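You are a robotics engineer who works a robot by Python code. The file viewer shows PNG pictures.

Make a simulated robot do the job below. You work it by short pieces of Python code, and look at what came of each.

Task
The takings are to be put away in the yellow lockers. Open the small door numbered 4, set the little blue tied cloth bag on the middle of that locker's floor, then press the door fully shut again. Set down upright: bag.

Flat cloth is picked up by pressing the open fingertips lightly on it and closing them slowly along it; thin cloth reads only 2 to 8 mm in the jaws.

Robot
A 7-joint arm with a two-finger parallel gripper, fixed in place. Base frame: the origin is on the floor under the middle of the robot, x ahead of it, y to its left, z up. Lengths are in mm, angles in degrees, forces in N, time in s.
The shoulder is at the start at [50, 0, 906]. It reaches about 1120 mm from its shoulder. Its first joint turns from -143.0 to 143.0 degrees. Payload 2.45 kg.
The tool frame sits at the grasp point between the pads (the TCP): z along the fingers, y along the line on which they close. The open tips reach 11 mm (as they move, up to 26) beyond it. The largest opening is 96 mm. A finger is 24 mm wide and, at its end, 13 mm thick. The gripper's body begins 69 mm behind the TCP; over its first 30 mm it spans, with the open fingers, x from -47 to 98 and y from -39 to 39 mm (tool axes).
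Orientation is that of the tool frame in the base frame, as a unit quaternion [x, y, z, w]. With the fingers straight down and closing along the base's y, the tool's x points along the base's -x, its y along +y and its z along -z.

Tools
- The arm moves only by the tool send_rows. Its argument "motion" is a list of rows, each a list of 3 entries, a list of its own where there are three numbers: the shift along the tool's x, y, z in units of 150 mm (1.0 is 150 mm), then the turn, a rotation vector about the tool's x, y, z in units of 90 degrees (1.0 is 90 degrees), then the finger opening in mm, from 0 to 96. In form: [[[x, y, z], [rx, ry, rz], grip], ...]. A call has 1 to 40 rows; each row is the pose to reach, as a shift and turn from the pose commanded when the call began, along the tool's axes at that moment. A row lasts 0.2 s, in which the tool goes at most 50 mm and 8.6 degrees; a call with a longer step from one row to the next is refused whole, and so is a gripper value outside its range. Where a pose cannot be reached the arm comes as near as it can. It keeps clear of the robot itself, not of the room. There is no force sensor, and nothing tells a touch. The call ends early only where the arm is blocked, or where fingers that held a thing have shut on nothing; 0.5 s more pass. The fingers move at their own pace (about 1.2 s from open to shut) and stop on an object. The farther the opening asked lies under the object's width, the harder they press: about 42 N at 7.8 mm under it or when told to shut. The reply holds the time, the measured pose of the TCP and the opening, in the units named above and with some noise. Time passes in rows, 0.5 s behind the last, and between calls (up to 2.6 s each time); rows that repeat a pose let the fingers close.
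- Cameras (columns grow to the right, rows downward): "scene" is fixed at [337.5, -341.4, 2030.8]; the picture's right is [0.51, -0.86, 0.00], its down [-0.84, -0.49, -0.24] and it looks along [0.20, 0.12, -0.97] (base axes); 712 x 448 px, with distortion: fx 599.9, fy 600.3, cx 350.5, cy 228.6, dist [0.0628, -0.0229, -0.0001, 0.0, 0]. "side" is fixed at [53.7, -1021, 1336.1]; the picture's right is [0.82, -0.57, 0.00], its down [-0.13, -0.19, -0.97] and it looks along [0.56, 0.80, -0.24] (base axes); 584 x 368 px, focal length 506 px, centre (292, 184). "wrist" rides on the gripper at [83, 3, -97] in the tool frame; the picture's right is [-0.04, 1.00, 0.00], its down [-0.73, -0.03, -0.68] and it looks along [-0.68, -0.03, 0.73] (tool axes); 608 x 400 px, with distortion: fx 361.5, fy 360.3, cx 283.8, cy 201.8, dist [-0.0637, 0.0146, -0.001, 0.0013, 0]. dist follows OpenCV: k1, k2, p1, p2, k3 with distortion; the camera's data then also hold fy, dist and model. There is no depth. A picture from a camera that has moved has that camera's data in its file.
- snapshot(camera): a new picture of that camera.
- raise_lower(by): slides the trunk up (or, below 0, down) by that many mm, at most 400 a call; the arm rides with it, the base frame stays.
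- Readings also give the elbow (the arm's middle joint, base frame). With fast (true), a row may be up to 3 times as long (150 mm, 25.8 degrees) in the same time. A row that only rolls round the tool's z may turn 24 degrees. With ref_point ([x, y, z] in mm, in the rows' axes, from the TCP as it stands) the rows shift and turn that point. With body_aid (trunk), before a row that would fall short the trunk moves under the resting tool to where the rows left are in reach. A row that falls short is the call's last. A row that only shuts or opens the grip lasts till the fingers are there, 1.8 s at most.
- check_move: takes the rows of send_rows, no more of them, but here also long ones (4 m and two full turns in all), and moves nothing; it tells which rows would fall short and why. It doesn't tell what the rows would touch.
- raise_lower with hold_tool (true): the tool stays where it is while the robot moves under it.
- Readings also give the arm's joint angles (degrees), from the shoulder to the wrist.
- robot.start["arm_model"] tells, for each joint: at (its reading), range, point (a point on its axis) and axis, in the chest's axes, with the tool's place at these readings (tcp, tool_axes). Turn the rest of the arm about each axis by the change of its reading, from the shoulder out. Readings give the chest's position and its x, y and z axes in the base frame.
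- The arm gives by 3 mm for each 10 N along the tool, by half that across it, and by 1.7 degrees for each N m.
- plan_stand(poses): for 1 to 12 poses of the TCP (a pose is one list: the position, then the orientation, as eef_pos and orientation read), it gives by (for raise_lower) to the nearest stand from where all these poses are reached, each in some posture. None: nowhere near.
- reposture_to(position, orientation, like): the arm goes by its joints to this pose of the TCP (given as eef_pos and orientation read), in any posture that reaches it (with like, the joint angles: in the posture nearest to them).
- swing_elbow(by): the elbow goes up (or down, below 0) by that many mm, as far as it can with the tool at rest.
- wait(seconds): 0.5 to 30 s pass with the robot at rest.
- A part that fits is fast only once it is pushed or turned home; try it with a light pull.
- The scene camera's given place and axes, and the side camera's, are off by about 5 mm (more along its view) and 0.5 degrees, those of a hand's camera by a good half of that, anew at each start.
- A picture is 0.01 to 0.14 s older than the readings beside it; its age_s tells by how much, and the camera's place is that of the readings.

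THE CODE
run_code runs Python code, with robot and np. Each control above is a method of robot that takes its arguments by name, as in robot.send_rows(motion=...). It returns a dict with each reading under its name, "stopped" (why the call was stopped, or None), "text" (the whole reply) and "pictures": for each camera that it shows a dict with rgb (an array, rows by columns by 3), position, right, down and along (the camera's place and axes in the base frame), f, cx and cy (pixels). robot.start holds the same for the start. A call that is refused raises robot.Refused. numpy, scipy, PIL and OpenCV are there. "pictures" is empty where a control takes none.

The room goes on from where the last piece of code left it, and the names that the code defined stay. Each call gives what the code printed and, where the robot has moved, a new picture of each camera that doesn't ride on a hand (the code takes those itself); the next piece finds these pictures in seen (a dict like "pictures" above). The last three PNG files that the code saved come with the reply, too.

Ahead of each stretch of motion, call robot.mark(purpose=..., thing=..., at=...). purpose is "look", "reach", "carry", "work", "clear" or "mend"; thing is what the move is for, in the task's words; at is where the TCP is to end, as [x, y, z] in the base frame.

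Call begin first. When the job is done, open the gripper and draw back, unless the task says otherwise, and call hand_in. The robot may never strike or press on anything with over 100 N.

Request:
begin()

```text
The code runs in /workdir/runs/start0.
time_s: 0.0
eef_pos: [405.0, -14.7, 1254.2]
orientation: [0.0, 1.0, 0.001, 0.001]
finger_gap: 95.9
joint angles: [2.2, 0.2, 0.1, 17.8, -0.3, 36.1, -2.3]
elbow: [175.4, -3.1, 1505.6]
trunk travel left (down, up): [-566.0, 74.0]
chest position: [0.5, 0.3, 990.2]
chest axes: [[1.0, 0.0004, 0.0], [-0.0004, 1.0, -0.0001], [0.0, 0.0001, 1.0]]
at 0 s; pictures: scene, side
```

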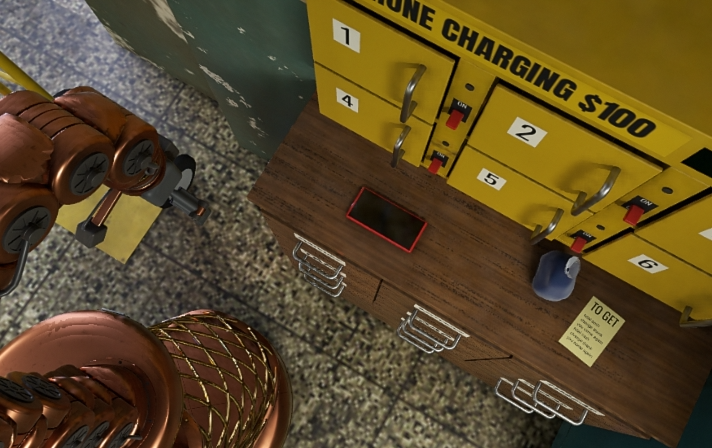

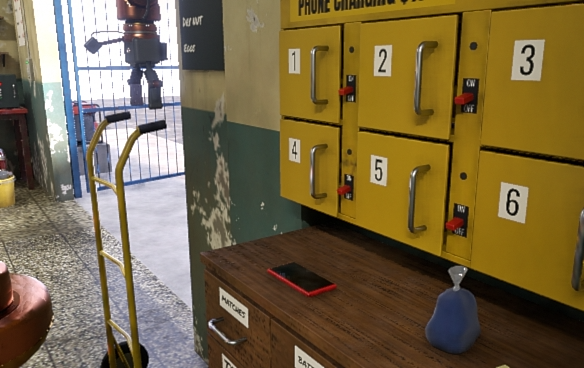

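```python
import json
from PIL import Image
s=robot.start
for k,v in s.items():
    if k!='pictures': print(k, v)
for c,p in s['pictures'].items():
    print(c,{k:(v if k!='rgb' else v.shape) for k,v in p.items()})
def save(p,name,scale=2,box=None):
    im=Image.fromarray(np.asarray(p['rgb']).astype(np.uint8))
    if box: im=im.crop(box)
    im=im.resize((int(im.width*scale),int(im.height*scale)),Image.LANCZOS)
    im.save(name)
save(s['pictures']['scene'],'a.png');save(s['pictures']['side'],'b.png',2.5)
w=robot.snapshot(camera='wrist')
print(w['text'])
print({k:(v if k!='rgb' else v.shape) for k,v in w['pictures']['wrist'].items()})
save(w['pictures']['wrist'],'c.png')
```

```text
stopped None
text time_s: 0.0
eef_pos: [405.0, -14.7, 1254.2]
orientation: [0.0, 1.0, 0.001, 0.001]
finger_gap: 95.9
joint angles: [2.2, 0.2, 0.1, 17.8, -0.3, 36.1, -2.3]
elbow: [175.4, -3.1, 1505.6]
trunk travel left (down, up): [-566.0, 74.0]
chest position: [0.5, 0.3, 990.2]
chest axes: [[1.0, 0.0004, 0.0], [-0.0004, 1.0, -0.0001], [0.0, 0.0001, 1.0]]
time_s 0.0
eef_pos [405.0, -14.7, 1254.2]
orientation [0.0, 1.0, 0.001, 0.001]
finger_gap 95.9
joint angles [2.2, 0.2, 0.1, 17.8, -0.3, 36.1, -2.3]
elbow [175.4, -3.1, 1505.6]
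trunk travel left (down, up) [-566.0, 74.0]
chest position [0.5, 0.3, 990.2]
chest axes [[1.0, 0.0004, 0.0], [-0.0004, 1.0, -0.0001], [0.0, 0.0001, 1.0]]
arm_model {'at': [2.17, 0.21, 0.14, 17.78, -0.29, 36.08, -2.26], 'range': [[-141.0, 141.0], [-24.0, 37.0], [-36.0, 36.0], [-17.0, 37.0], [-164.0, 164.0], [-39.0, 39.0], [-172.0, 172.0]], 'point': [[50.0, -0.1, -84.9], [50.8, -0.1, 139.5], [52.4, -0.4, 278.8], [172.6, -6.1, 511.9], [238.7, -8.7, 533.7], [404.7, -15.2, 475.4], [404.7, -15.2, 415.4]], 'axis': [[0.0, 0.0001, -1.0], [0.1134, 2.9979, 0.0003], [1.9984, -0.0756, -0.0225], [0.1514, 3.9971, 0.0195], [0.9489, -0.0375, 0.3132], [0.1182, 2.9977, 0.0004], [0.0, 0.0001, -1.0]], 'slides': [False, False, False, False, False, False, False], 'tcp': [404.7, -15.2, 263.8], 'tool_axes': [[-1.0, -0.0001, 0.0], [-0.0001, 1.0, 0.0001], [0.0, 0.0001, -1.0]]}
scene {'position': array([ 337.5, -341.4, 2030.8]), 'right': array([ 0.5084, -0.8611,  0.    ]), 'down': array([-0.8368, -0.494 , -0.236 ]), 'along': array([ 0.2032,  0.12  , -0.9718]), 'f': 599.9, 'cx': 350.5, 'cy': 228.6, 'fy': 600.3, 'dist': array([ 0.0628, -0.0229, -0.0001,  0.    ,  0.    ]), 'model': 'radial', 'age_s': 0.103, 'rgb': (448, 712, 3)}
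wrist {'position': array([ 323. ,  -10.2, 1351.4]), 'right': array([4.010e-02, 9.992e-01, 2.000e-04]), 'down': array([ 0.7345, -0.0296,  0.678 ]), 'along': array([ 0.6775, -0.027 , -0.7351]), 'f': 361.5, 'cx': 283.8, 'cy': 201.8, 'fy': 360.3, 'dist': array([-0.0637,  0.0146, -0.001 ,  0.0013,  0.    ]), 'model': 'radial', 'age_s': 0.123, 'rgb': (400, 608, 3)}
side {'position': array([   53.7, -1021. ,  1336.1]), 'right': array([ 0.8204, -0.5718,  0.    ]), 'down': array([-0.1346, -0.1931, -0.9719]), 'along': array([ 0.5558,  0.7973, -0.2353]), 'f': 505.5, 'cx': 292.0, 'cy': 184.0, 'age_s': 0.098, 'rgb': (368, 584, 3)}
taken
{'position': array([ 323. ,  -10.2, 1351.4]), 'right': array([4.010e-02, 9.992e-01, 2.000e-04]), 'down': array([ 0.7345, -0.0296,  0.678 ]), 'along': array([ 0.6775, -0.027 , -0.7351]), 'f': 361.5, 'cx': 283.8, 'cy': 201.8, 'fy': 360.3, 'dist': array([-0.0637,  0.0146, -0.001 ,  0.0013,  0.    ]), 'model': 'radial', 'age_s': 0.123, 'rgb': (400, 608, 3)}
at 0 s; pictures: a.png, b.png, c.png
```

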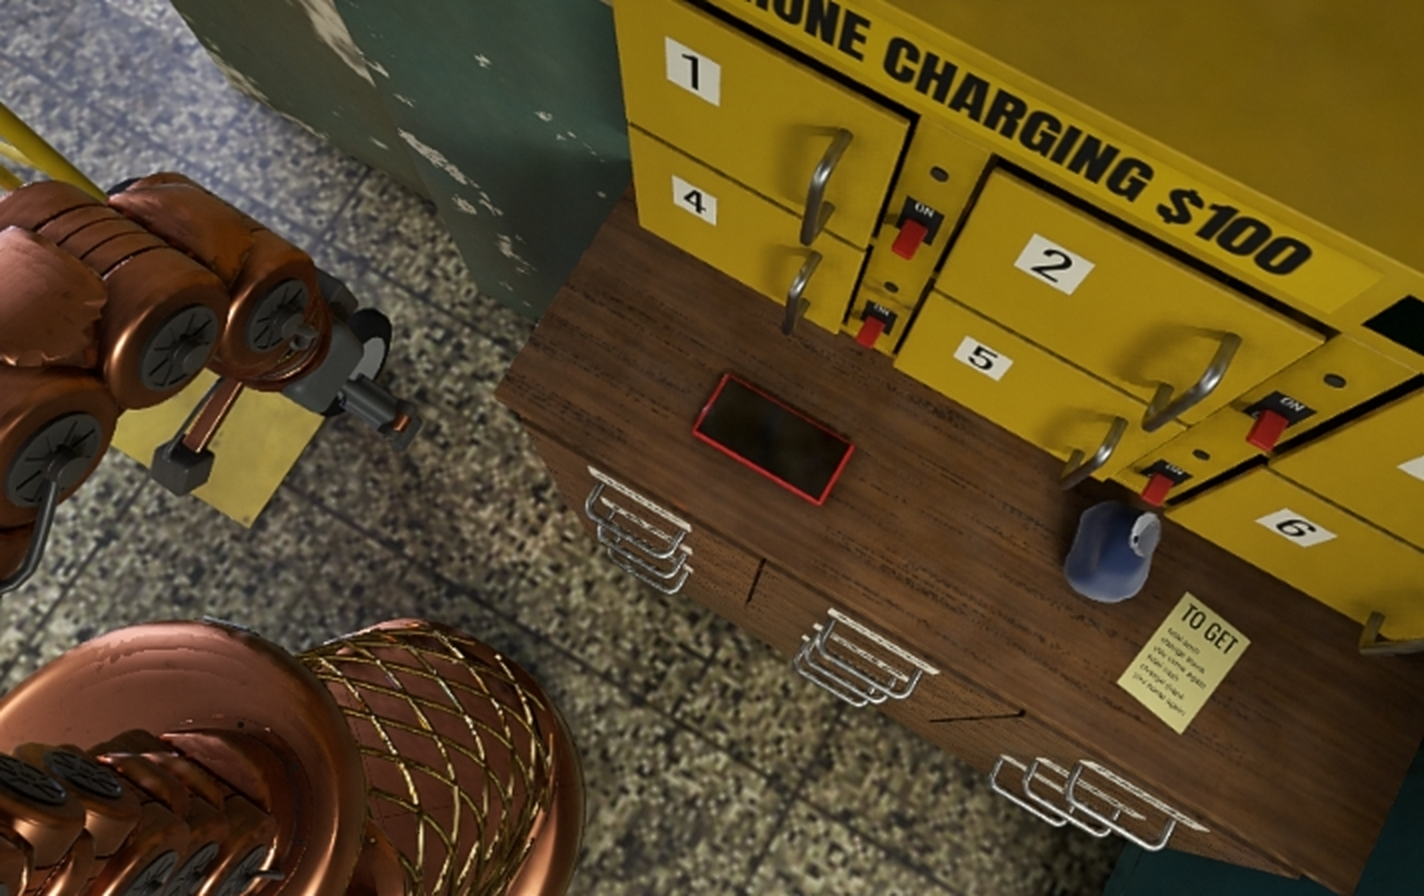

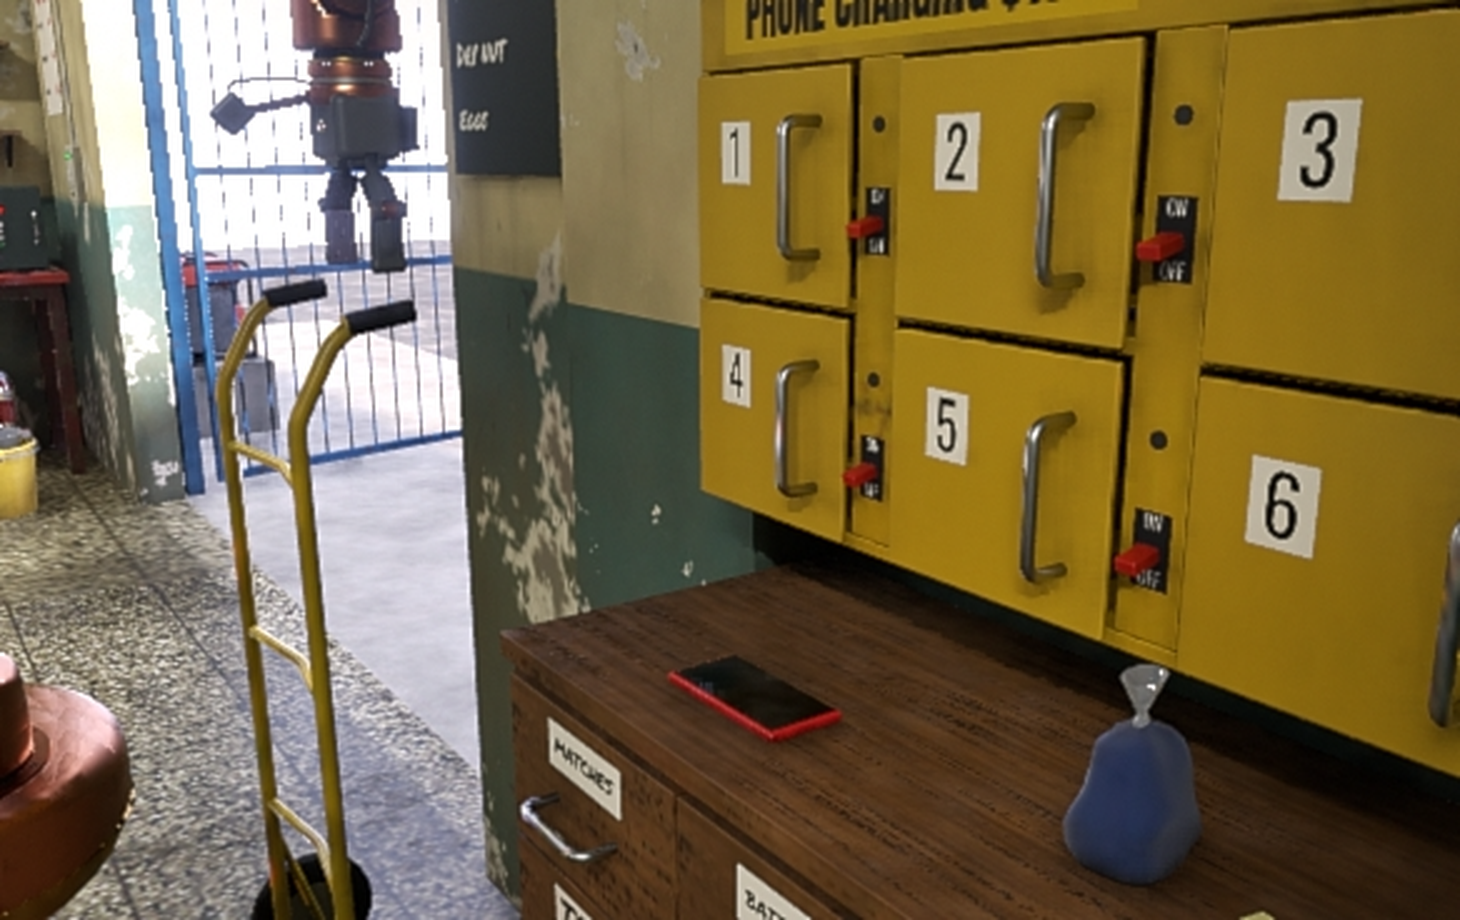

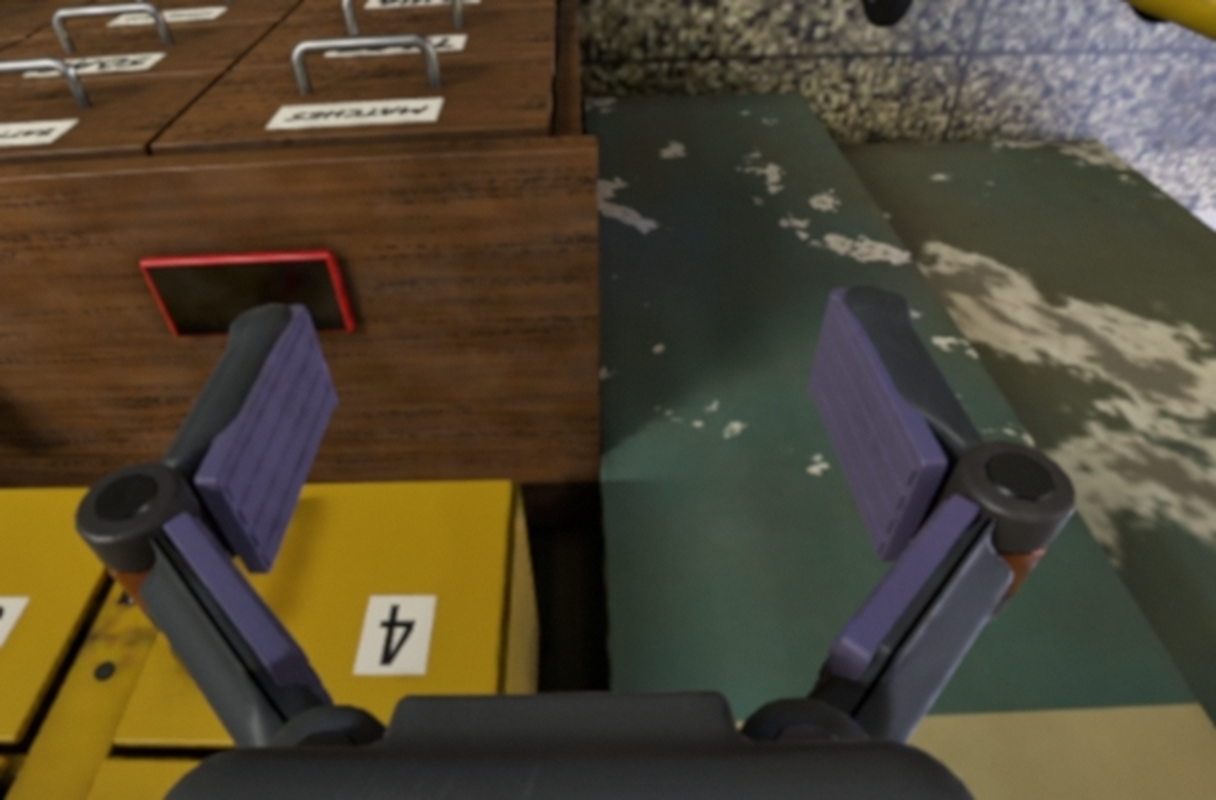

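```python
import cv2
from PIL import ImageDraw
from scipy.spatial.transform import Rotation as Rot
S0=s['pictures']['scene'];D0=s['pictures']['side'];W0=w['pictures']['wrist']
def KD(p):
    K=np.array([[p['f'],0,p['cx']],[0,p.get('fy',p['f']),p['cy']],[0,0,1.]])
    return K,np.array(p.get('dist',np.zeros(5)),float)
def RM(p):
    M=np.array([p['right'],p['down'],p['along']],float)
    u,_,vt=np.linalg.svd(M); return u@vt
def ray(p,uv):
    K,d=KD(p)
    n=cv2.undistortPoints(np.array([[uv]],float),K,d)[0,0]
    v=RM(p).T@np.array([n[0],n[1],1]); return np.array(p['position'],float),v/np.linalg.norm(v)
def proj(p,X):
    K,d=KD(p); X=np.atleast_2d(np.array(X,float))
    c=(X-p['position'])@RM(p).T
    return cv2.projectPoints(c,np.zeros(3),np.zeros(3),K,d)[0][:,0]
def tri(*obs):
    A=np.zeros((3,3));b=np.zeros(3)
    for p,uv in obs:
        o,v=ray(p,uv);M=np.eye(3)-np.outer(v,v);A+=M;b+=M@o
    X=np.linalg.solve(A,b)
    return X.round(1),[ (proj(p,X)[0]-uv).round(1) for p,uv in obs]
def onplane(p,uv,ax,val):
    o,v=ray(p,uv);t=(val-o[ax])/v[ax];return (o+t*v).round(1)
def crop(p,name,box,scale=8,step=10,gamma=1.0,pts=None):
    a=np.asarray(p['rgb']).astype(float)
    a=(255*(a/255)**gamma).astype(np.uint8)
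    im=Image.fromarray(a).crop(box)
    im=im.resize((im.width*scale,im.height*scale),Image.BICUBIC)
    d=ImageDraw.Draw(im)
    for x in range((box[0]//step+1)*step,box[2],step):
        X=(x-box[0]+.5)*scale; d.line([X,0,X,8],fill='cyan'); d.text((X+2,8),str(x),fill='cyan')
        for y in range((box[1]//step+1)*step,box[3],step):
            Y=(y-box[1]+.5)*scale; d.ellipse([X-1,Y-1,X+1,Y+1],fill='cyan')
    for y in range((box[1]//step+1)*step,box[3],step):
        Y=(y-box[1]+.5)*scale; d.line([0,Y,8,Y],fill='cyan'); d.text((10,Y-4),str(y),fill='cyan')
    if pts is not None:
        for u,v in pts:
            X=(u-box[0]+.5)*scale;Y=(v-box[1]+.5)*scale; d.ellipse([X-2,Y-2,X+2,Y+2],fill='red')
    im.save(name)
crop(S0,'a.png',(300,40,470,190),7)
crop(D0,'b.png',(265,100,385,235),8)
crop(D0,'c.png',(405,250,505,365),8,gamma=.7)
```

```text
at 0 s; pictures: a.png, b.png, c.png
```

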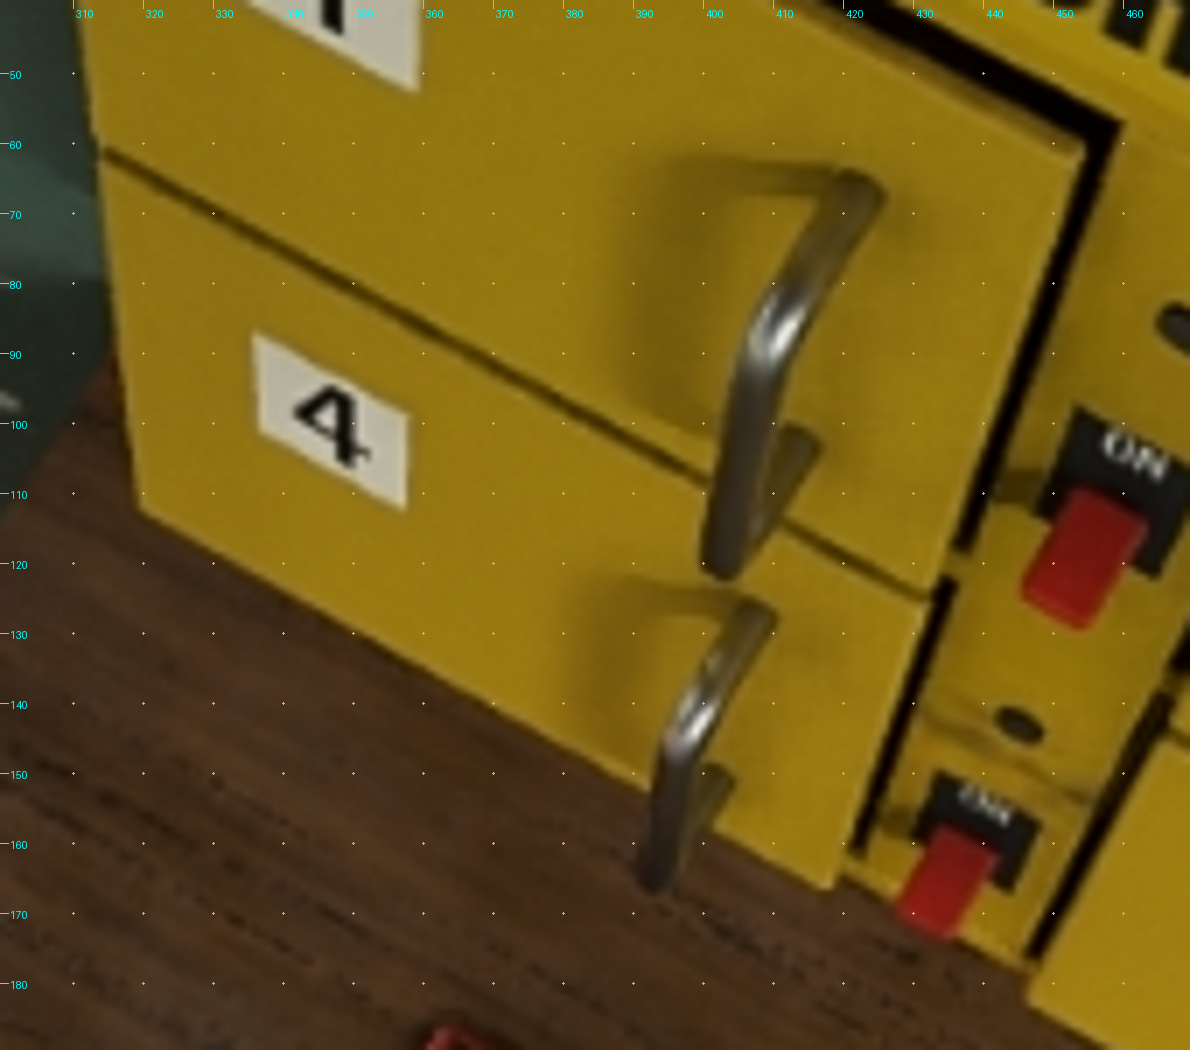

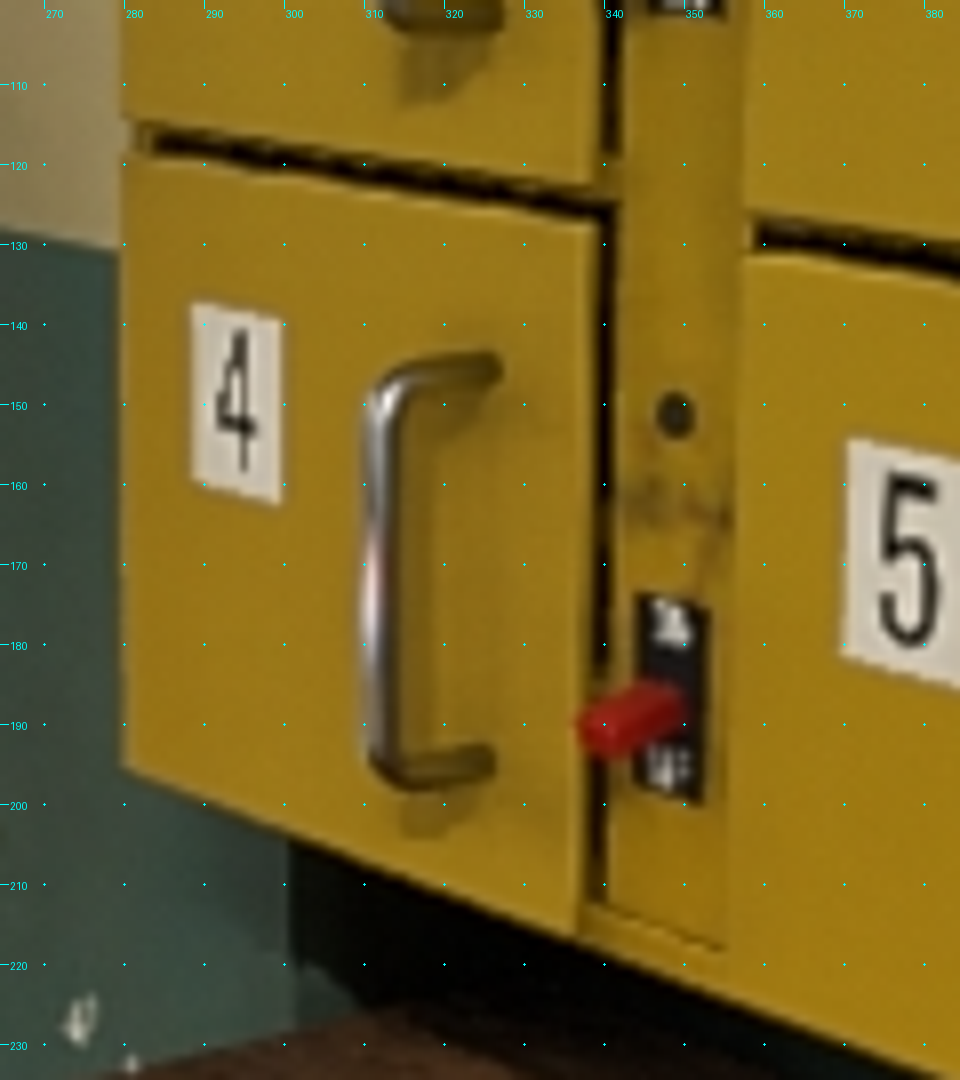

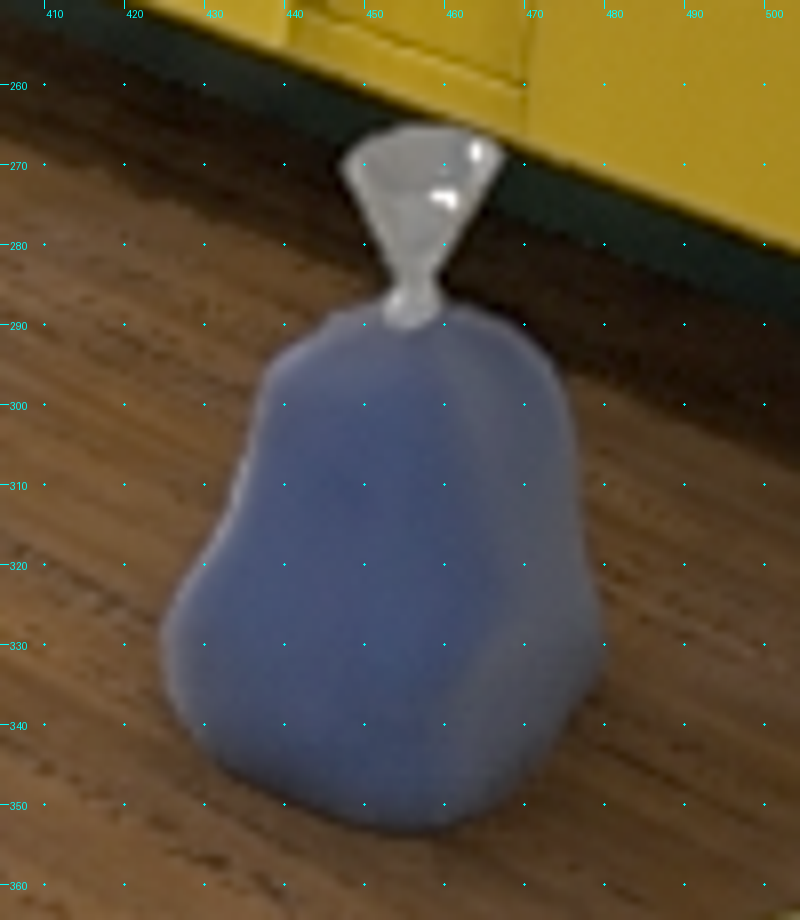

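```python
P={'d4 BL':[(319.3,112.3),(279.8,195.5)],'d4 BR':[(418.3,166.6),(336.3,216.5)],'d4 TR':[(431.3,126),(338,127.7)],'d4 TL':[(313.5,62.3),(279.6,118.7)],
'lab TL':[(335.4,86.6),(288.4,137.3)],'lab TR':[(358,98.8),(299.7,139.5)],'lab BR':[(357.6,112.6),(299.6,162.6)],'lab BL':[(336.4,101.2),(288.4,159.4)],
'h top base':[(407.5,127.3),(325.3,145.4)],'h bot base':[(401.7,151.2),(324.5,194.6)],'h top':[(397,145),(311.8,147.3)],'h bot':[(392.7,165.5),(311.7,197.5)],'dot':[(445,143),(348.8,151.3)],'sw tip':[(431.5,170.5),(339,191.3)]}
for k,(a,b) in P.items(): print(k,tri((S0,a),(D0,b)))
crop(S0,'a.png',(510,230,610,320),9,gamma=.7)
crop(W0,'b.png',(30,220,290,390),5)
crop(W0,'c.png',(50,40,320,190),5)
```

```text
d4 BL (array([ 698.1,  -56.9, 1028.5]), [array([-3.1,  1.8]), array([ 2.7, -0.5])])
d4 BR (array([ 700.4, -260.7, 1028. ]), [array([-2.5,  1.3]), array([ 2.3, -0.5])])
d4 TR (array([ 698.4, -261.2, 1210.9]), [array([-2.6,  1.2]), array([ 2. , -0.6])])
d4 TL (array([ 696.5,  -59.2, 1210.5]), [array([-3.3,  1.9]), array([ 2.5, -0.5])])
lab TL (array([ 695.3,  -96.8, 1172.5]), [array([-3.4,  1.9]), array([ 2.6, -0.5])])
lab TR (array([ 696.2, -137.7, 1172.5]), [array([-3. ,  1.7]), array([ 2.4, -0.5])])
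lab BR (array([ 696.5, -137.4, 1121.2]), [array([-2.9,  1.6]), array([ 2.4, -0.5])])
lab BL (array([ 695. ,  -97.3, 1122.3]), [array([-3.3,  1.9]), array([ 2.7, -0.5])])
h top base (array([ 695.2, -226.9, 1171.5]), [array([-2.7,  1.4]), array([ 2.2, -0.6])])
h bot base (array([ 695.8, -226.2, 1067.6]), [array([-2.5,  1.3]), array([ 2.2, -0.5])])
h top (array([ 661.6, -226.9, 1170.8]), [array([-3.1,  1.6]), array([ 2.5, -0.6])])
h bot (array([ 665.1, -224.9, 1066.1]), [array([-3.1,  1.7]), array([ 2.9, -0.6])])
dot (array([ 704. , -288.5, 1167.2]), [array([-2.5,  1.1]), array([ 2. , -0.6])])
sw tip (array([ 683.1, -287.5, 1089.7]), [array([-2.6,  1.3]), array([ 2.3, -0.6])])
at 0 s; pictures: a.png, b.png, c.png
```

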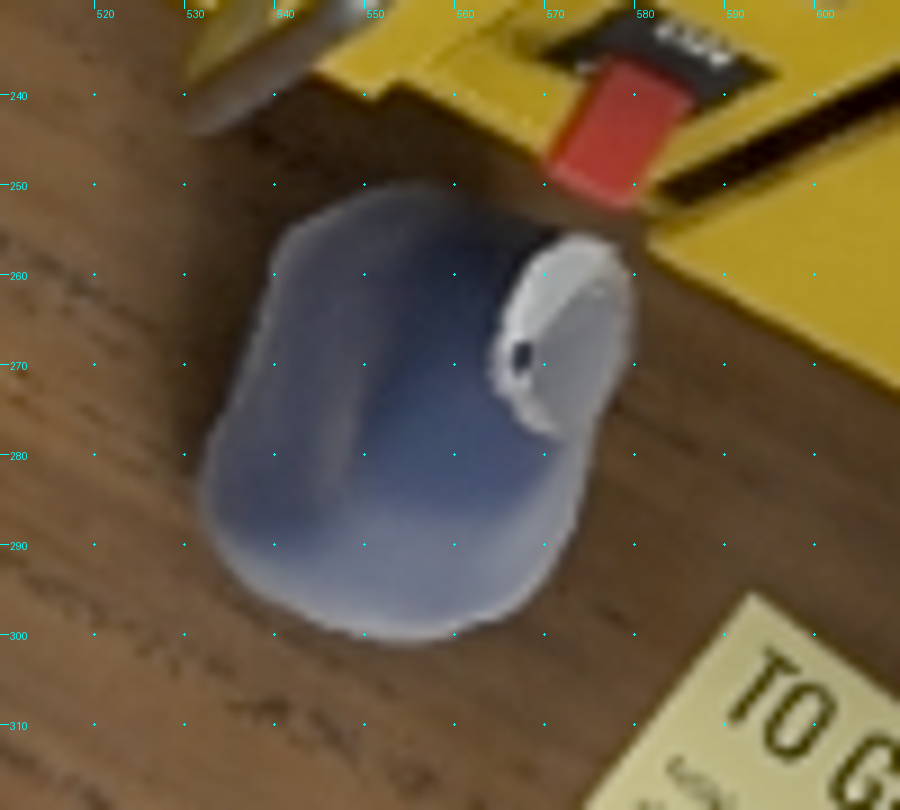

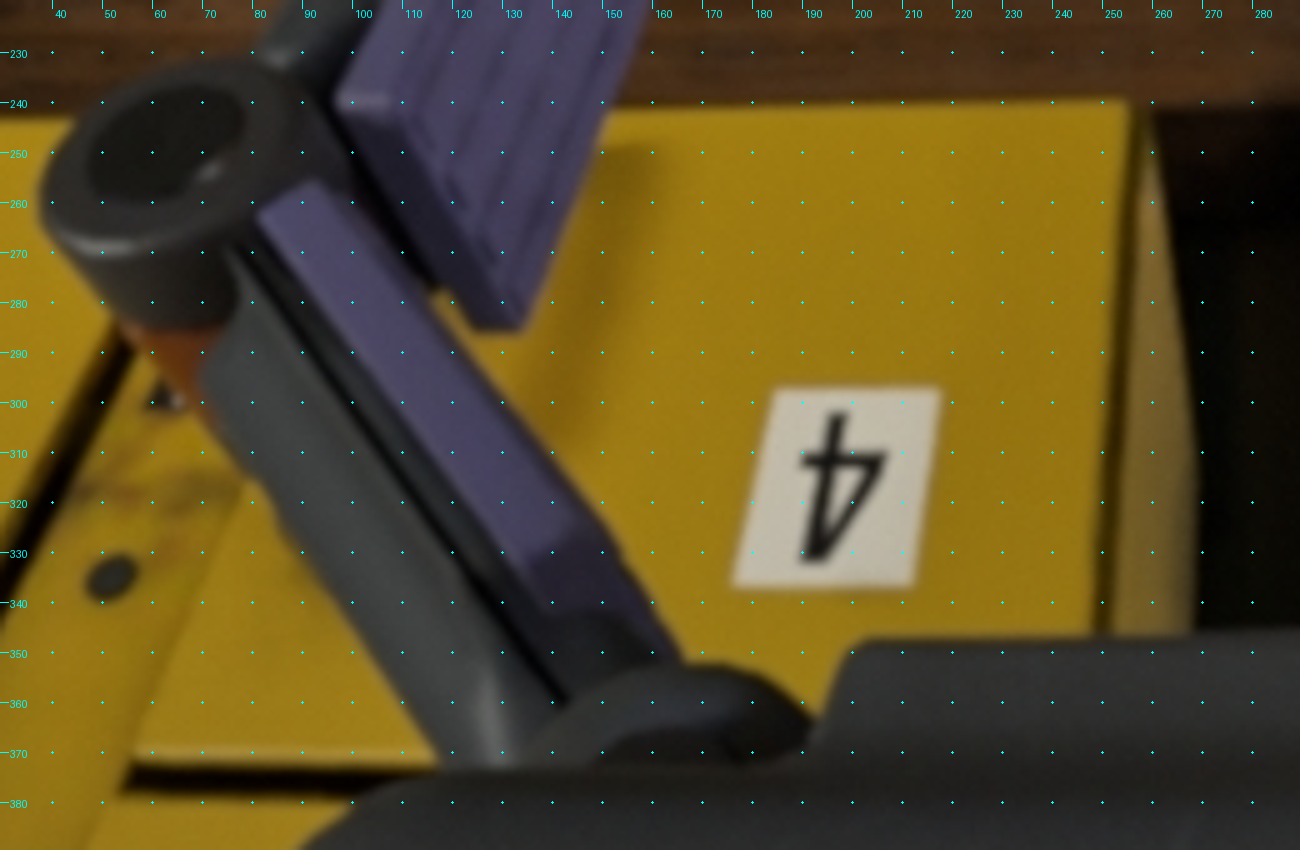

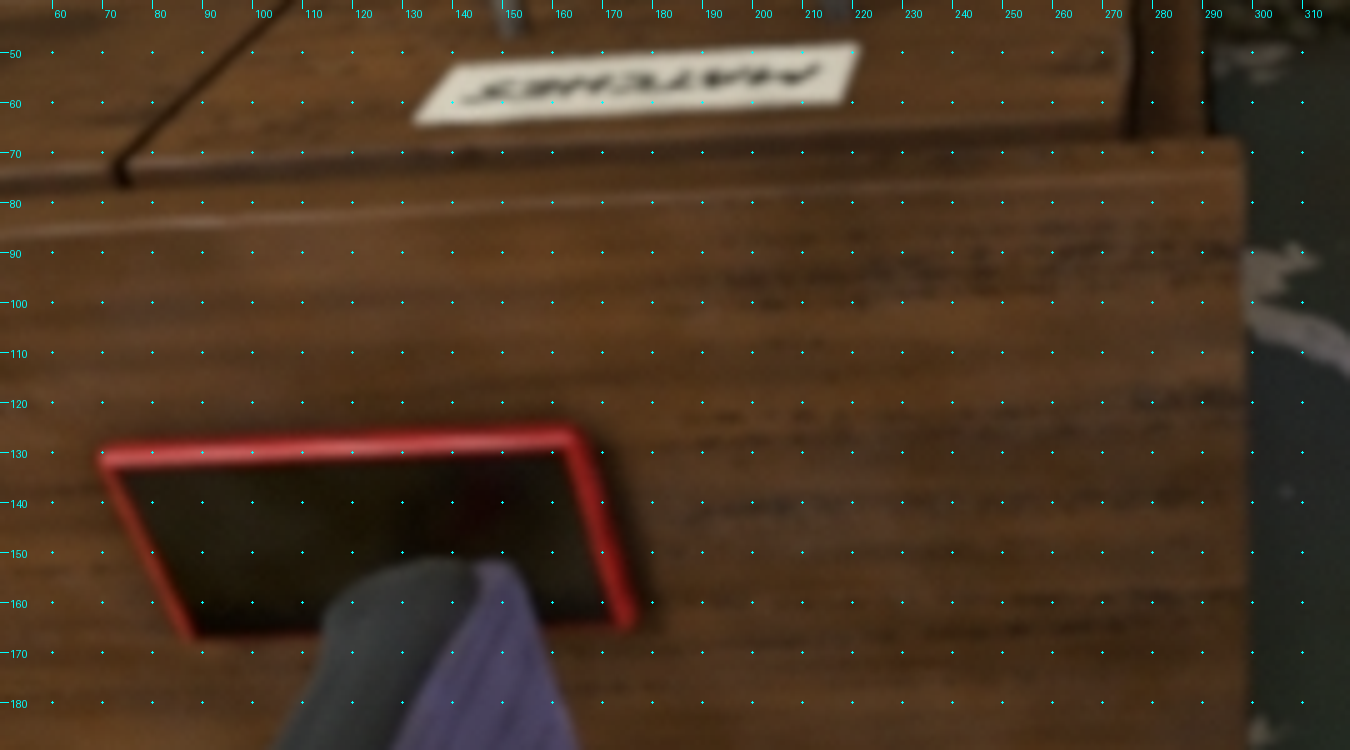

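```python
crop(S0,'a.png',(235,165,440,275),6,gamma=.7)
crop(D0,'b.png',(190,215,350,335),8,gamma=.7)
crop(D0,'c.png',(345,0,584,290),4,gamma=.8)
```

```text
at 0 s; pictures: a.png, b.png, c.png
```

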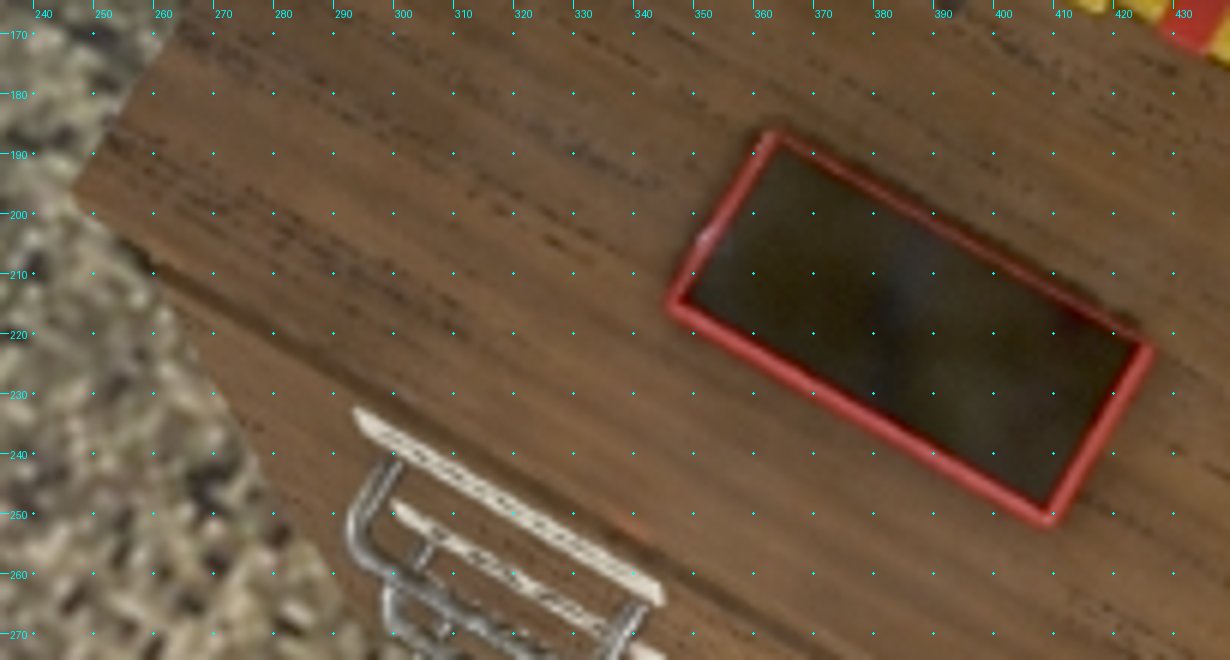

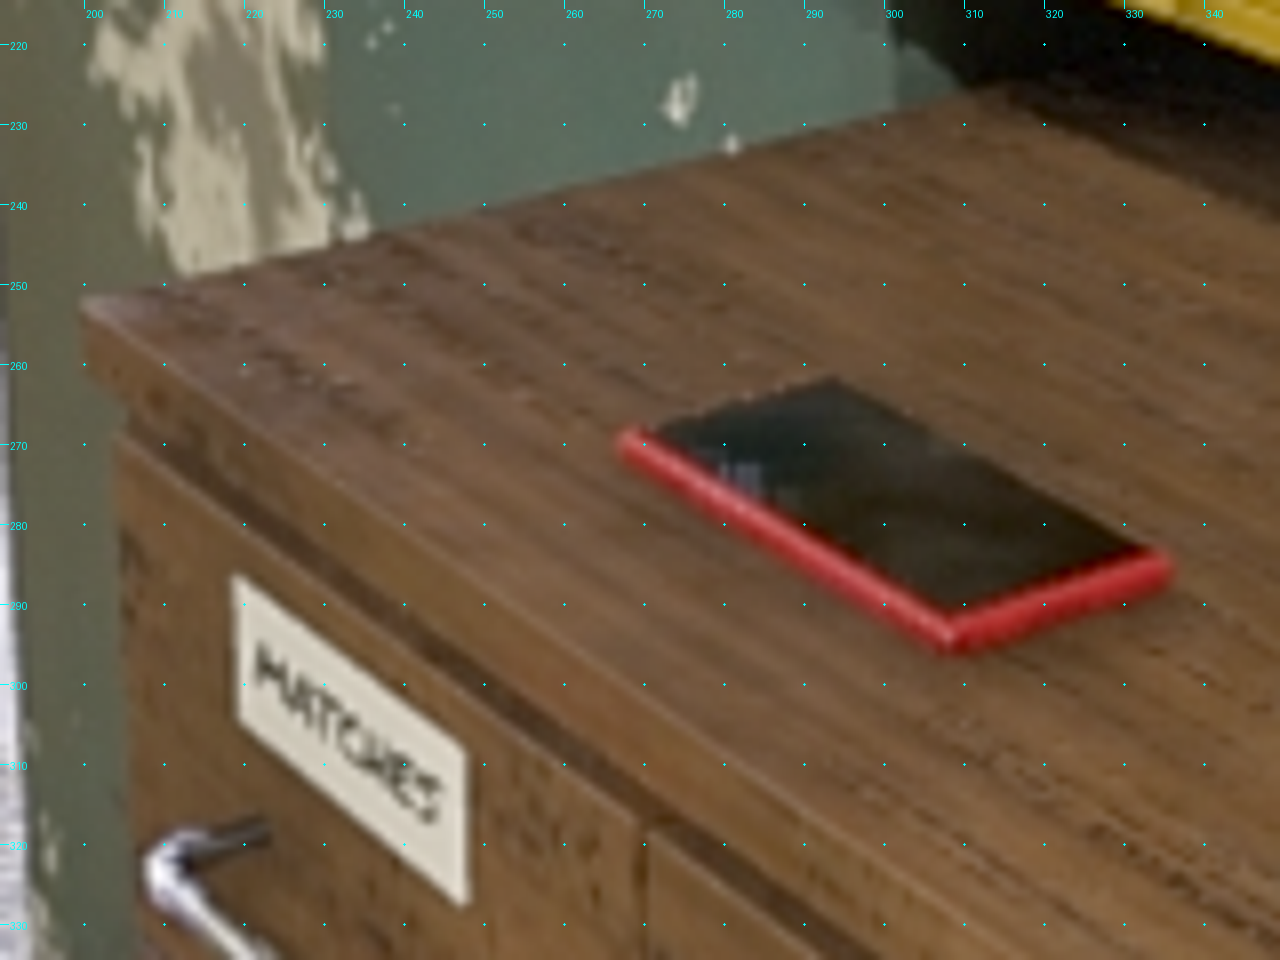

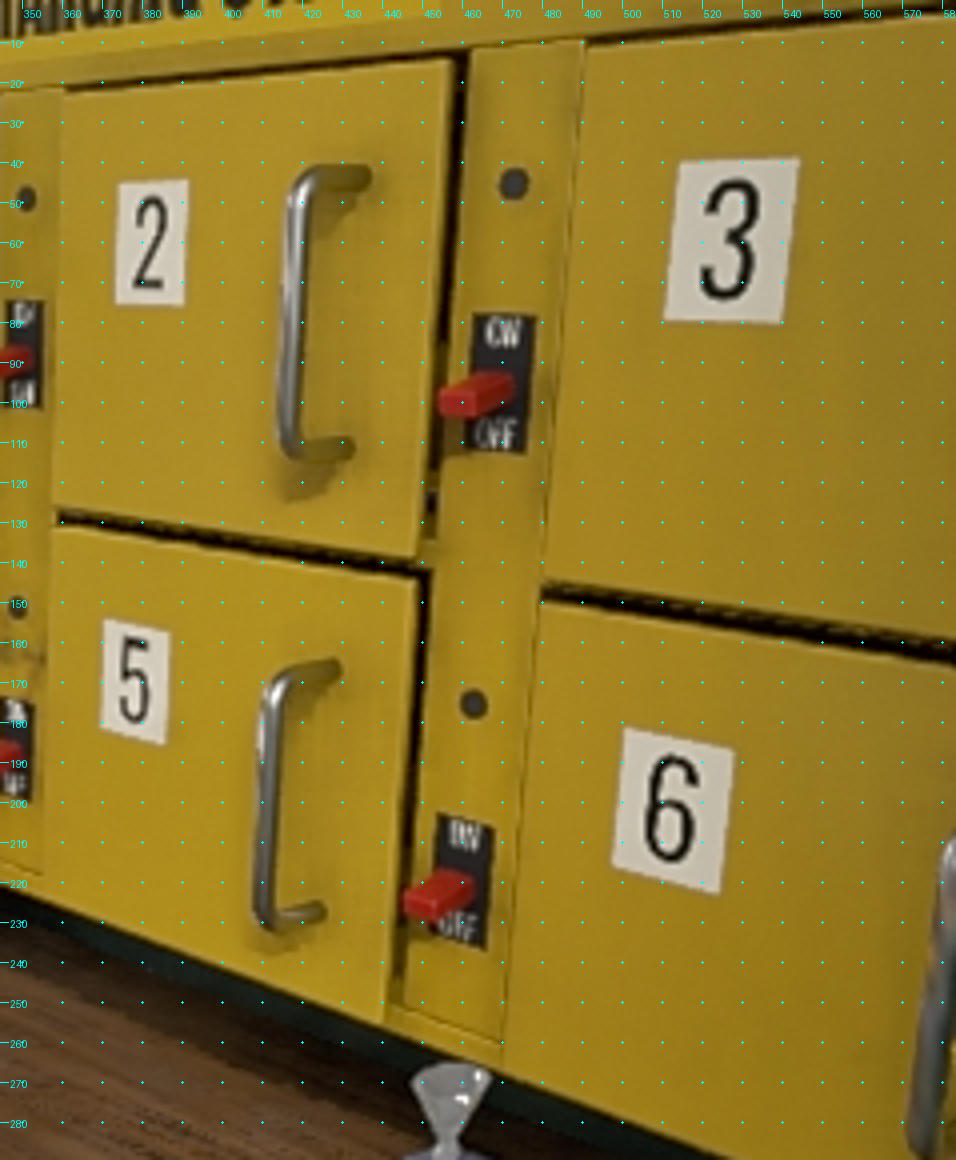

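```python
crop(S0,'a.png',(440,70,712,290),5,gamma=.8)
crop(D0,'b.png',(75,0,185,120),8,gamma=.7)
crop(S0,'c.png',(60,110,230,260),7,gamma=.6)
```

```text
at 0 s; pictures: a.png, b.png, c.png
```

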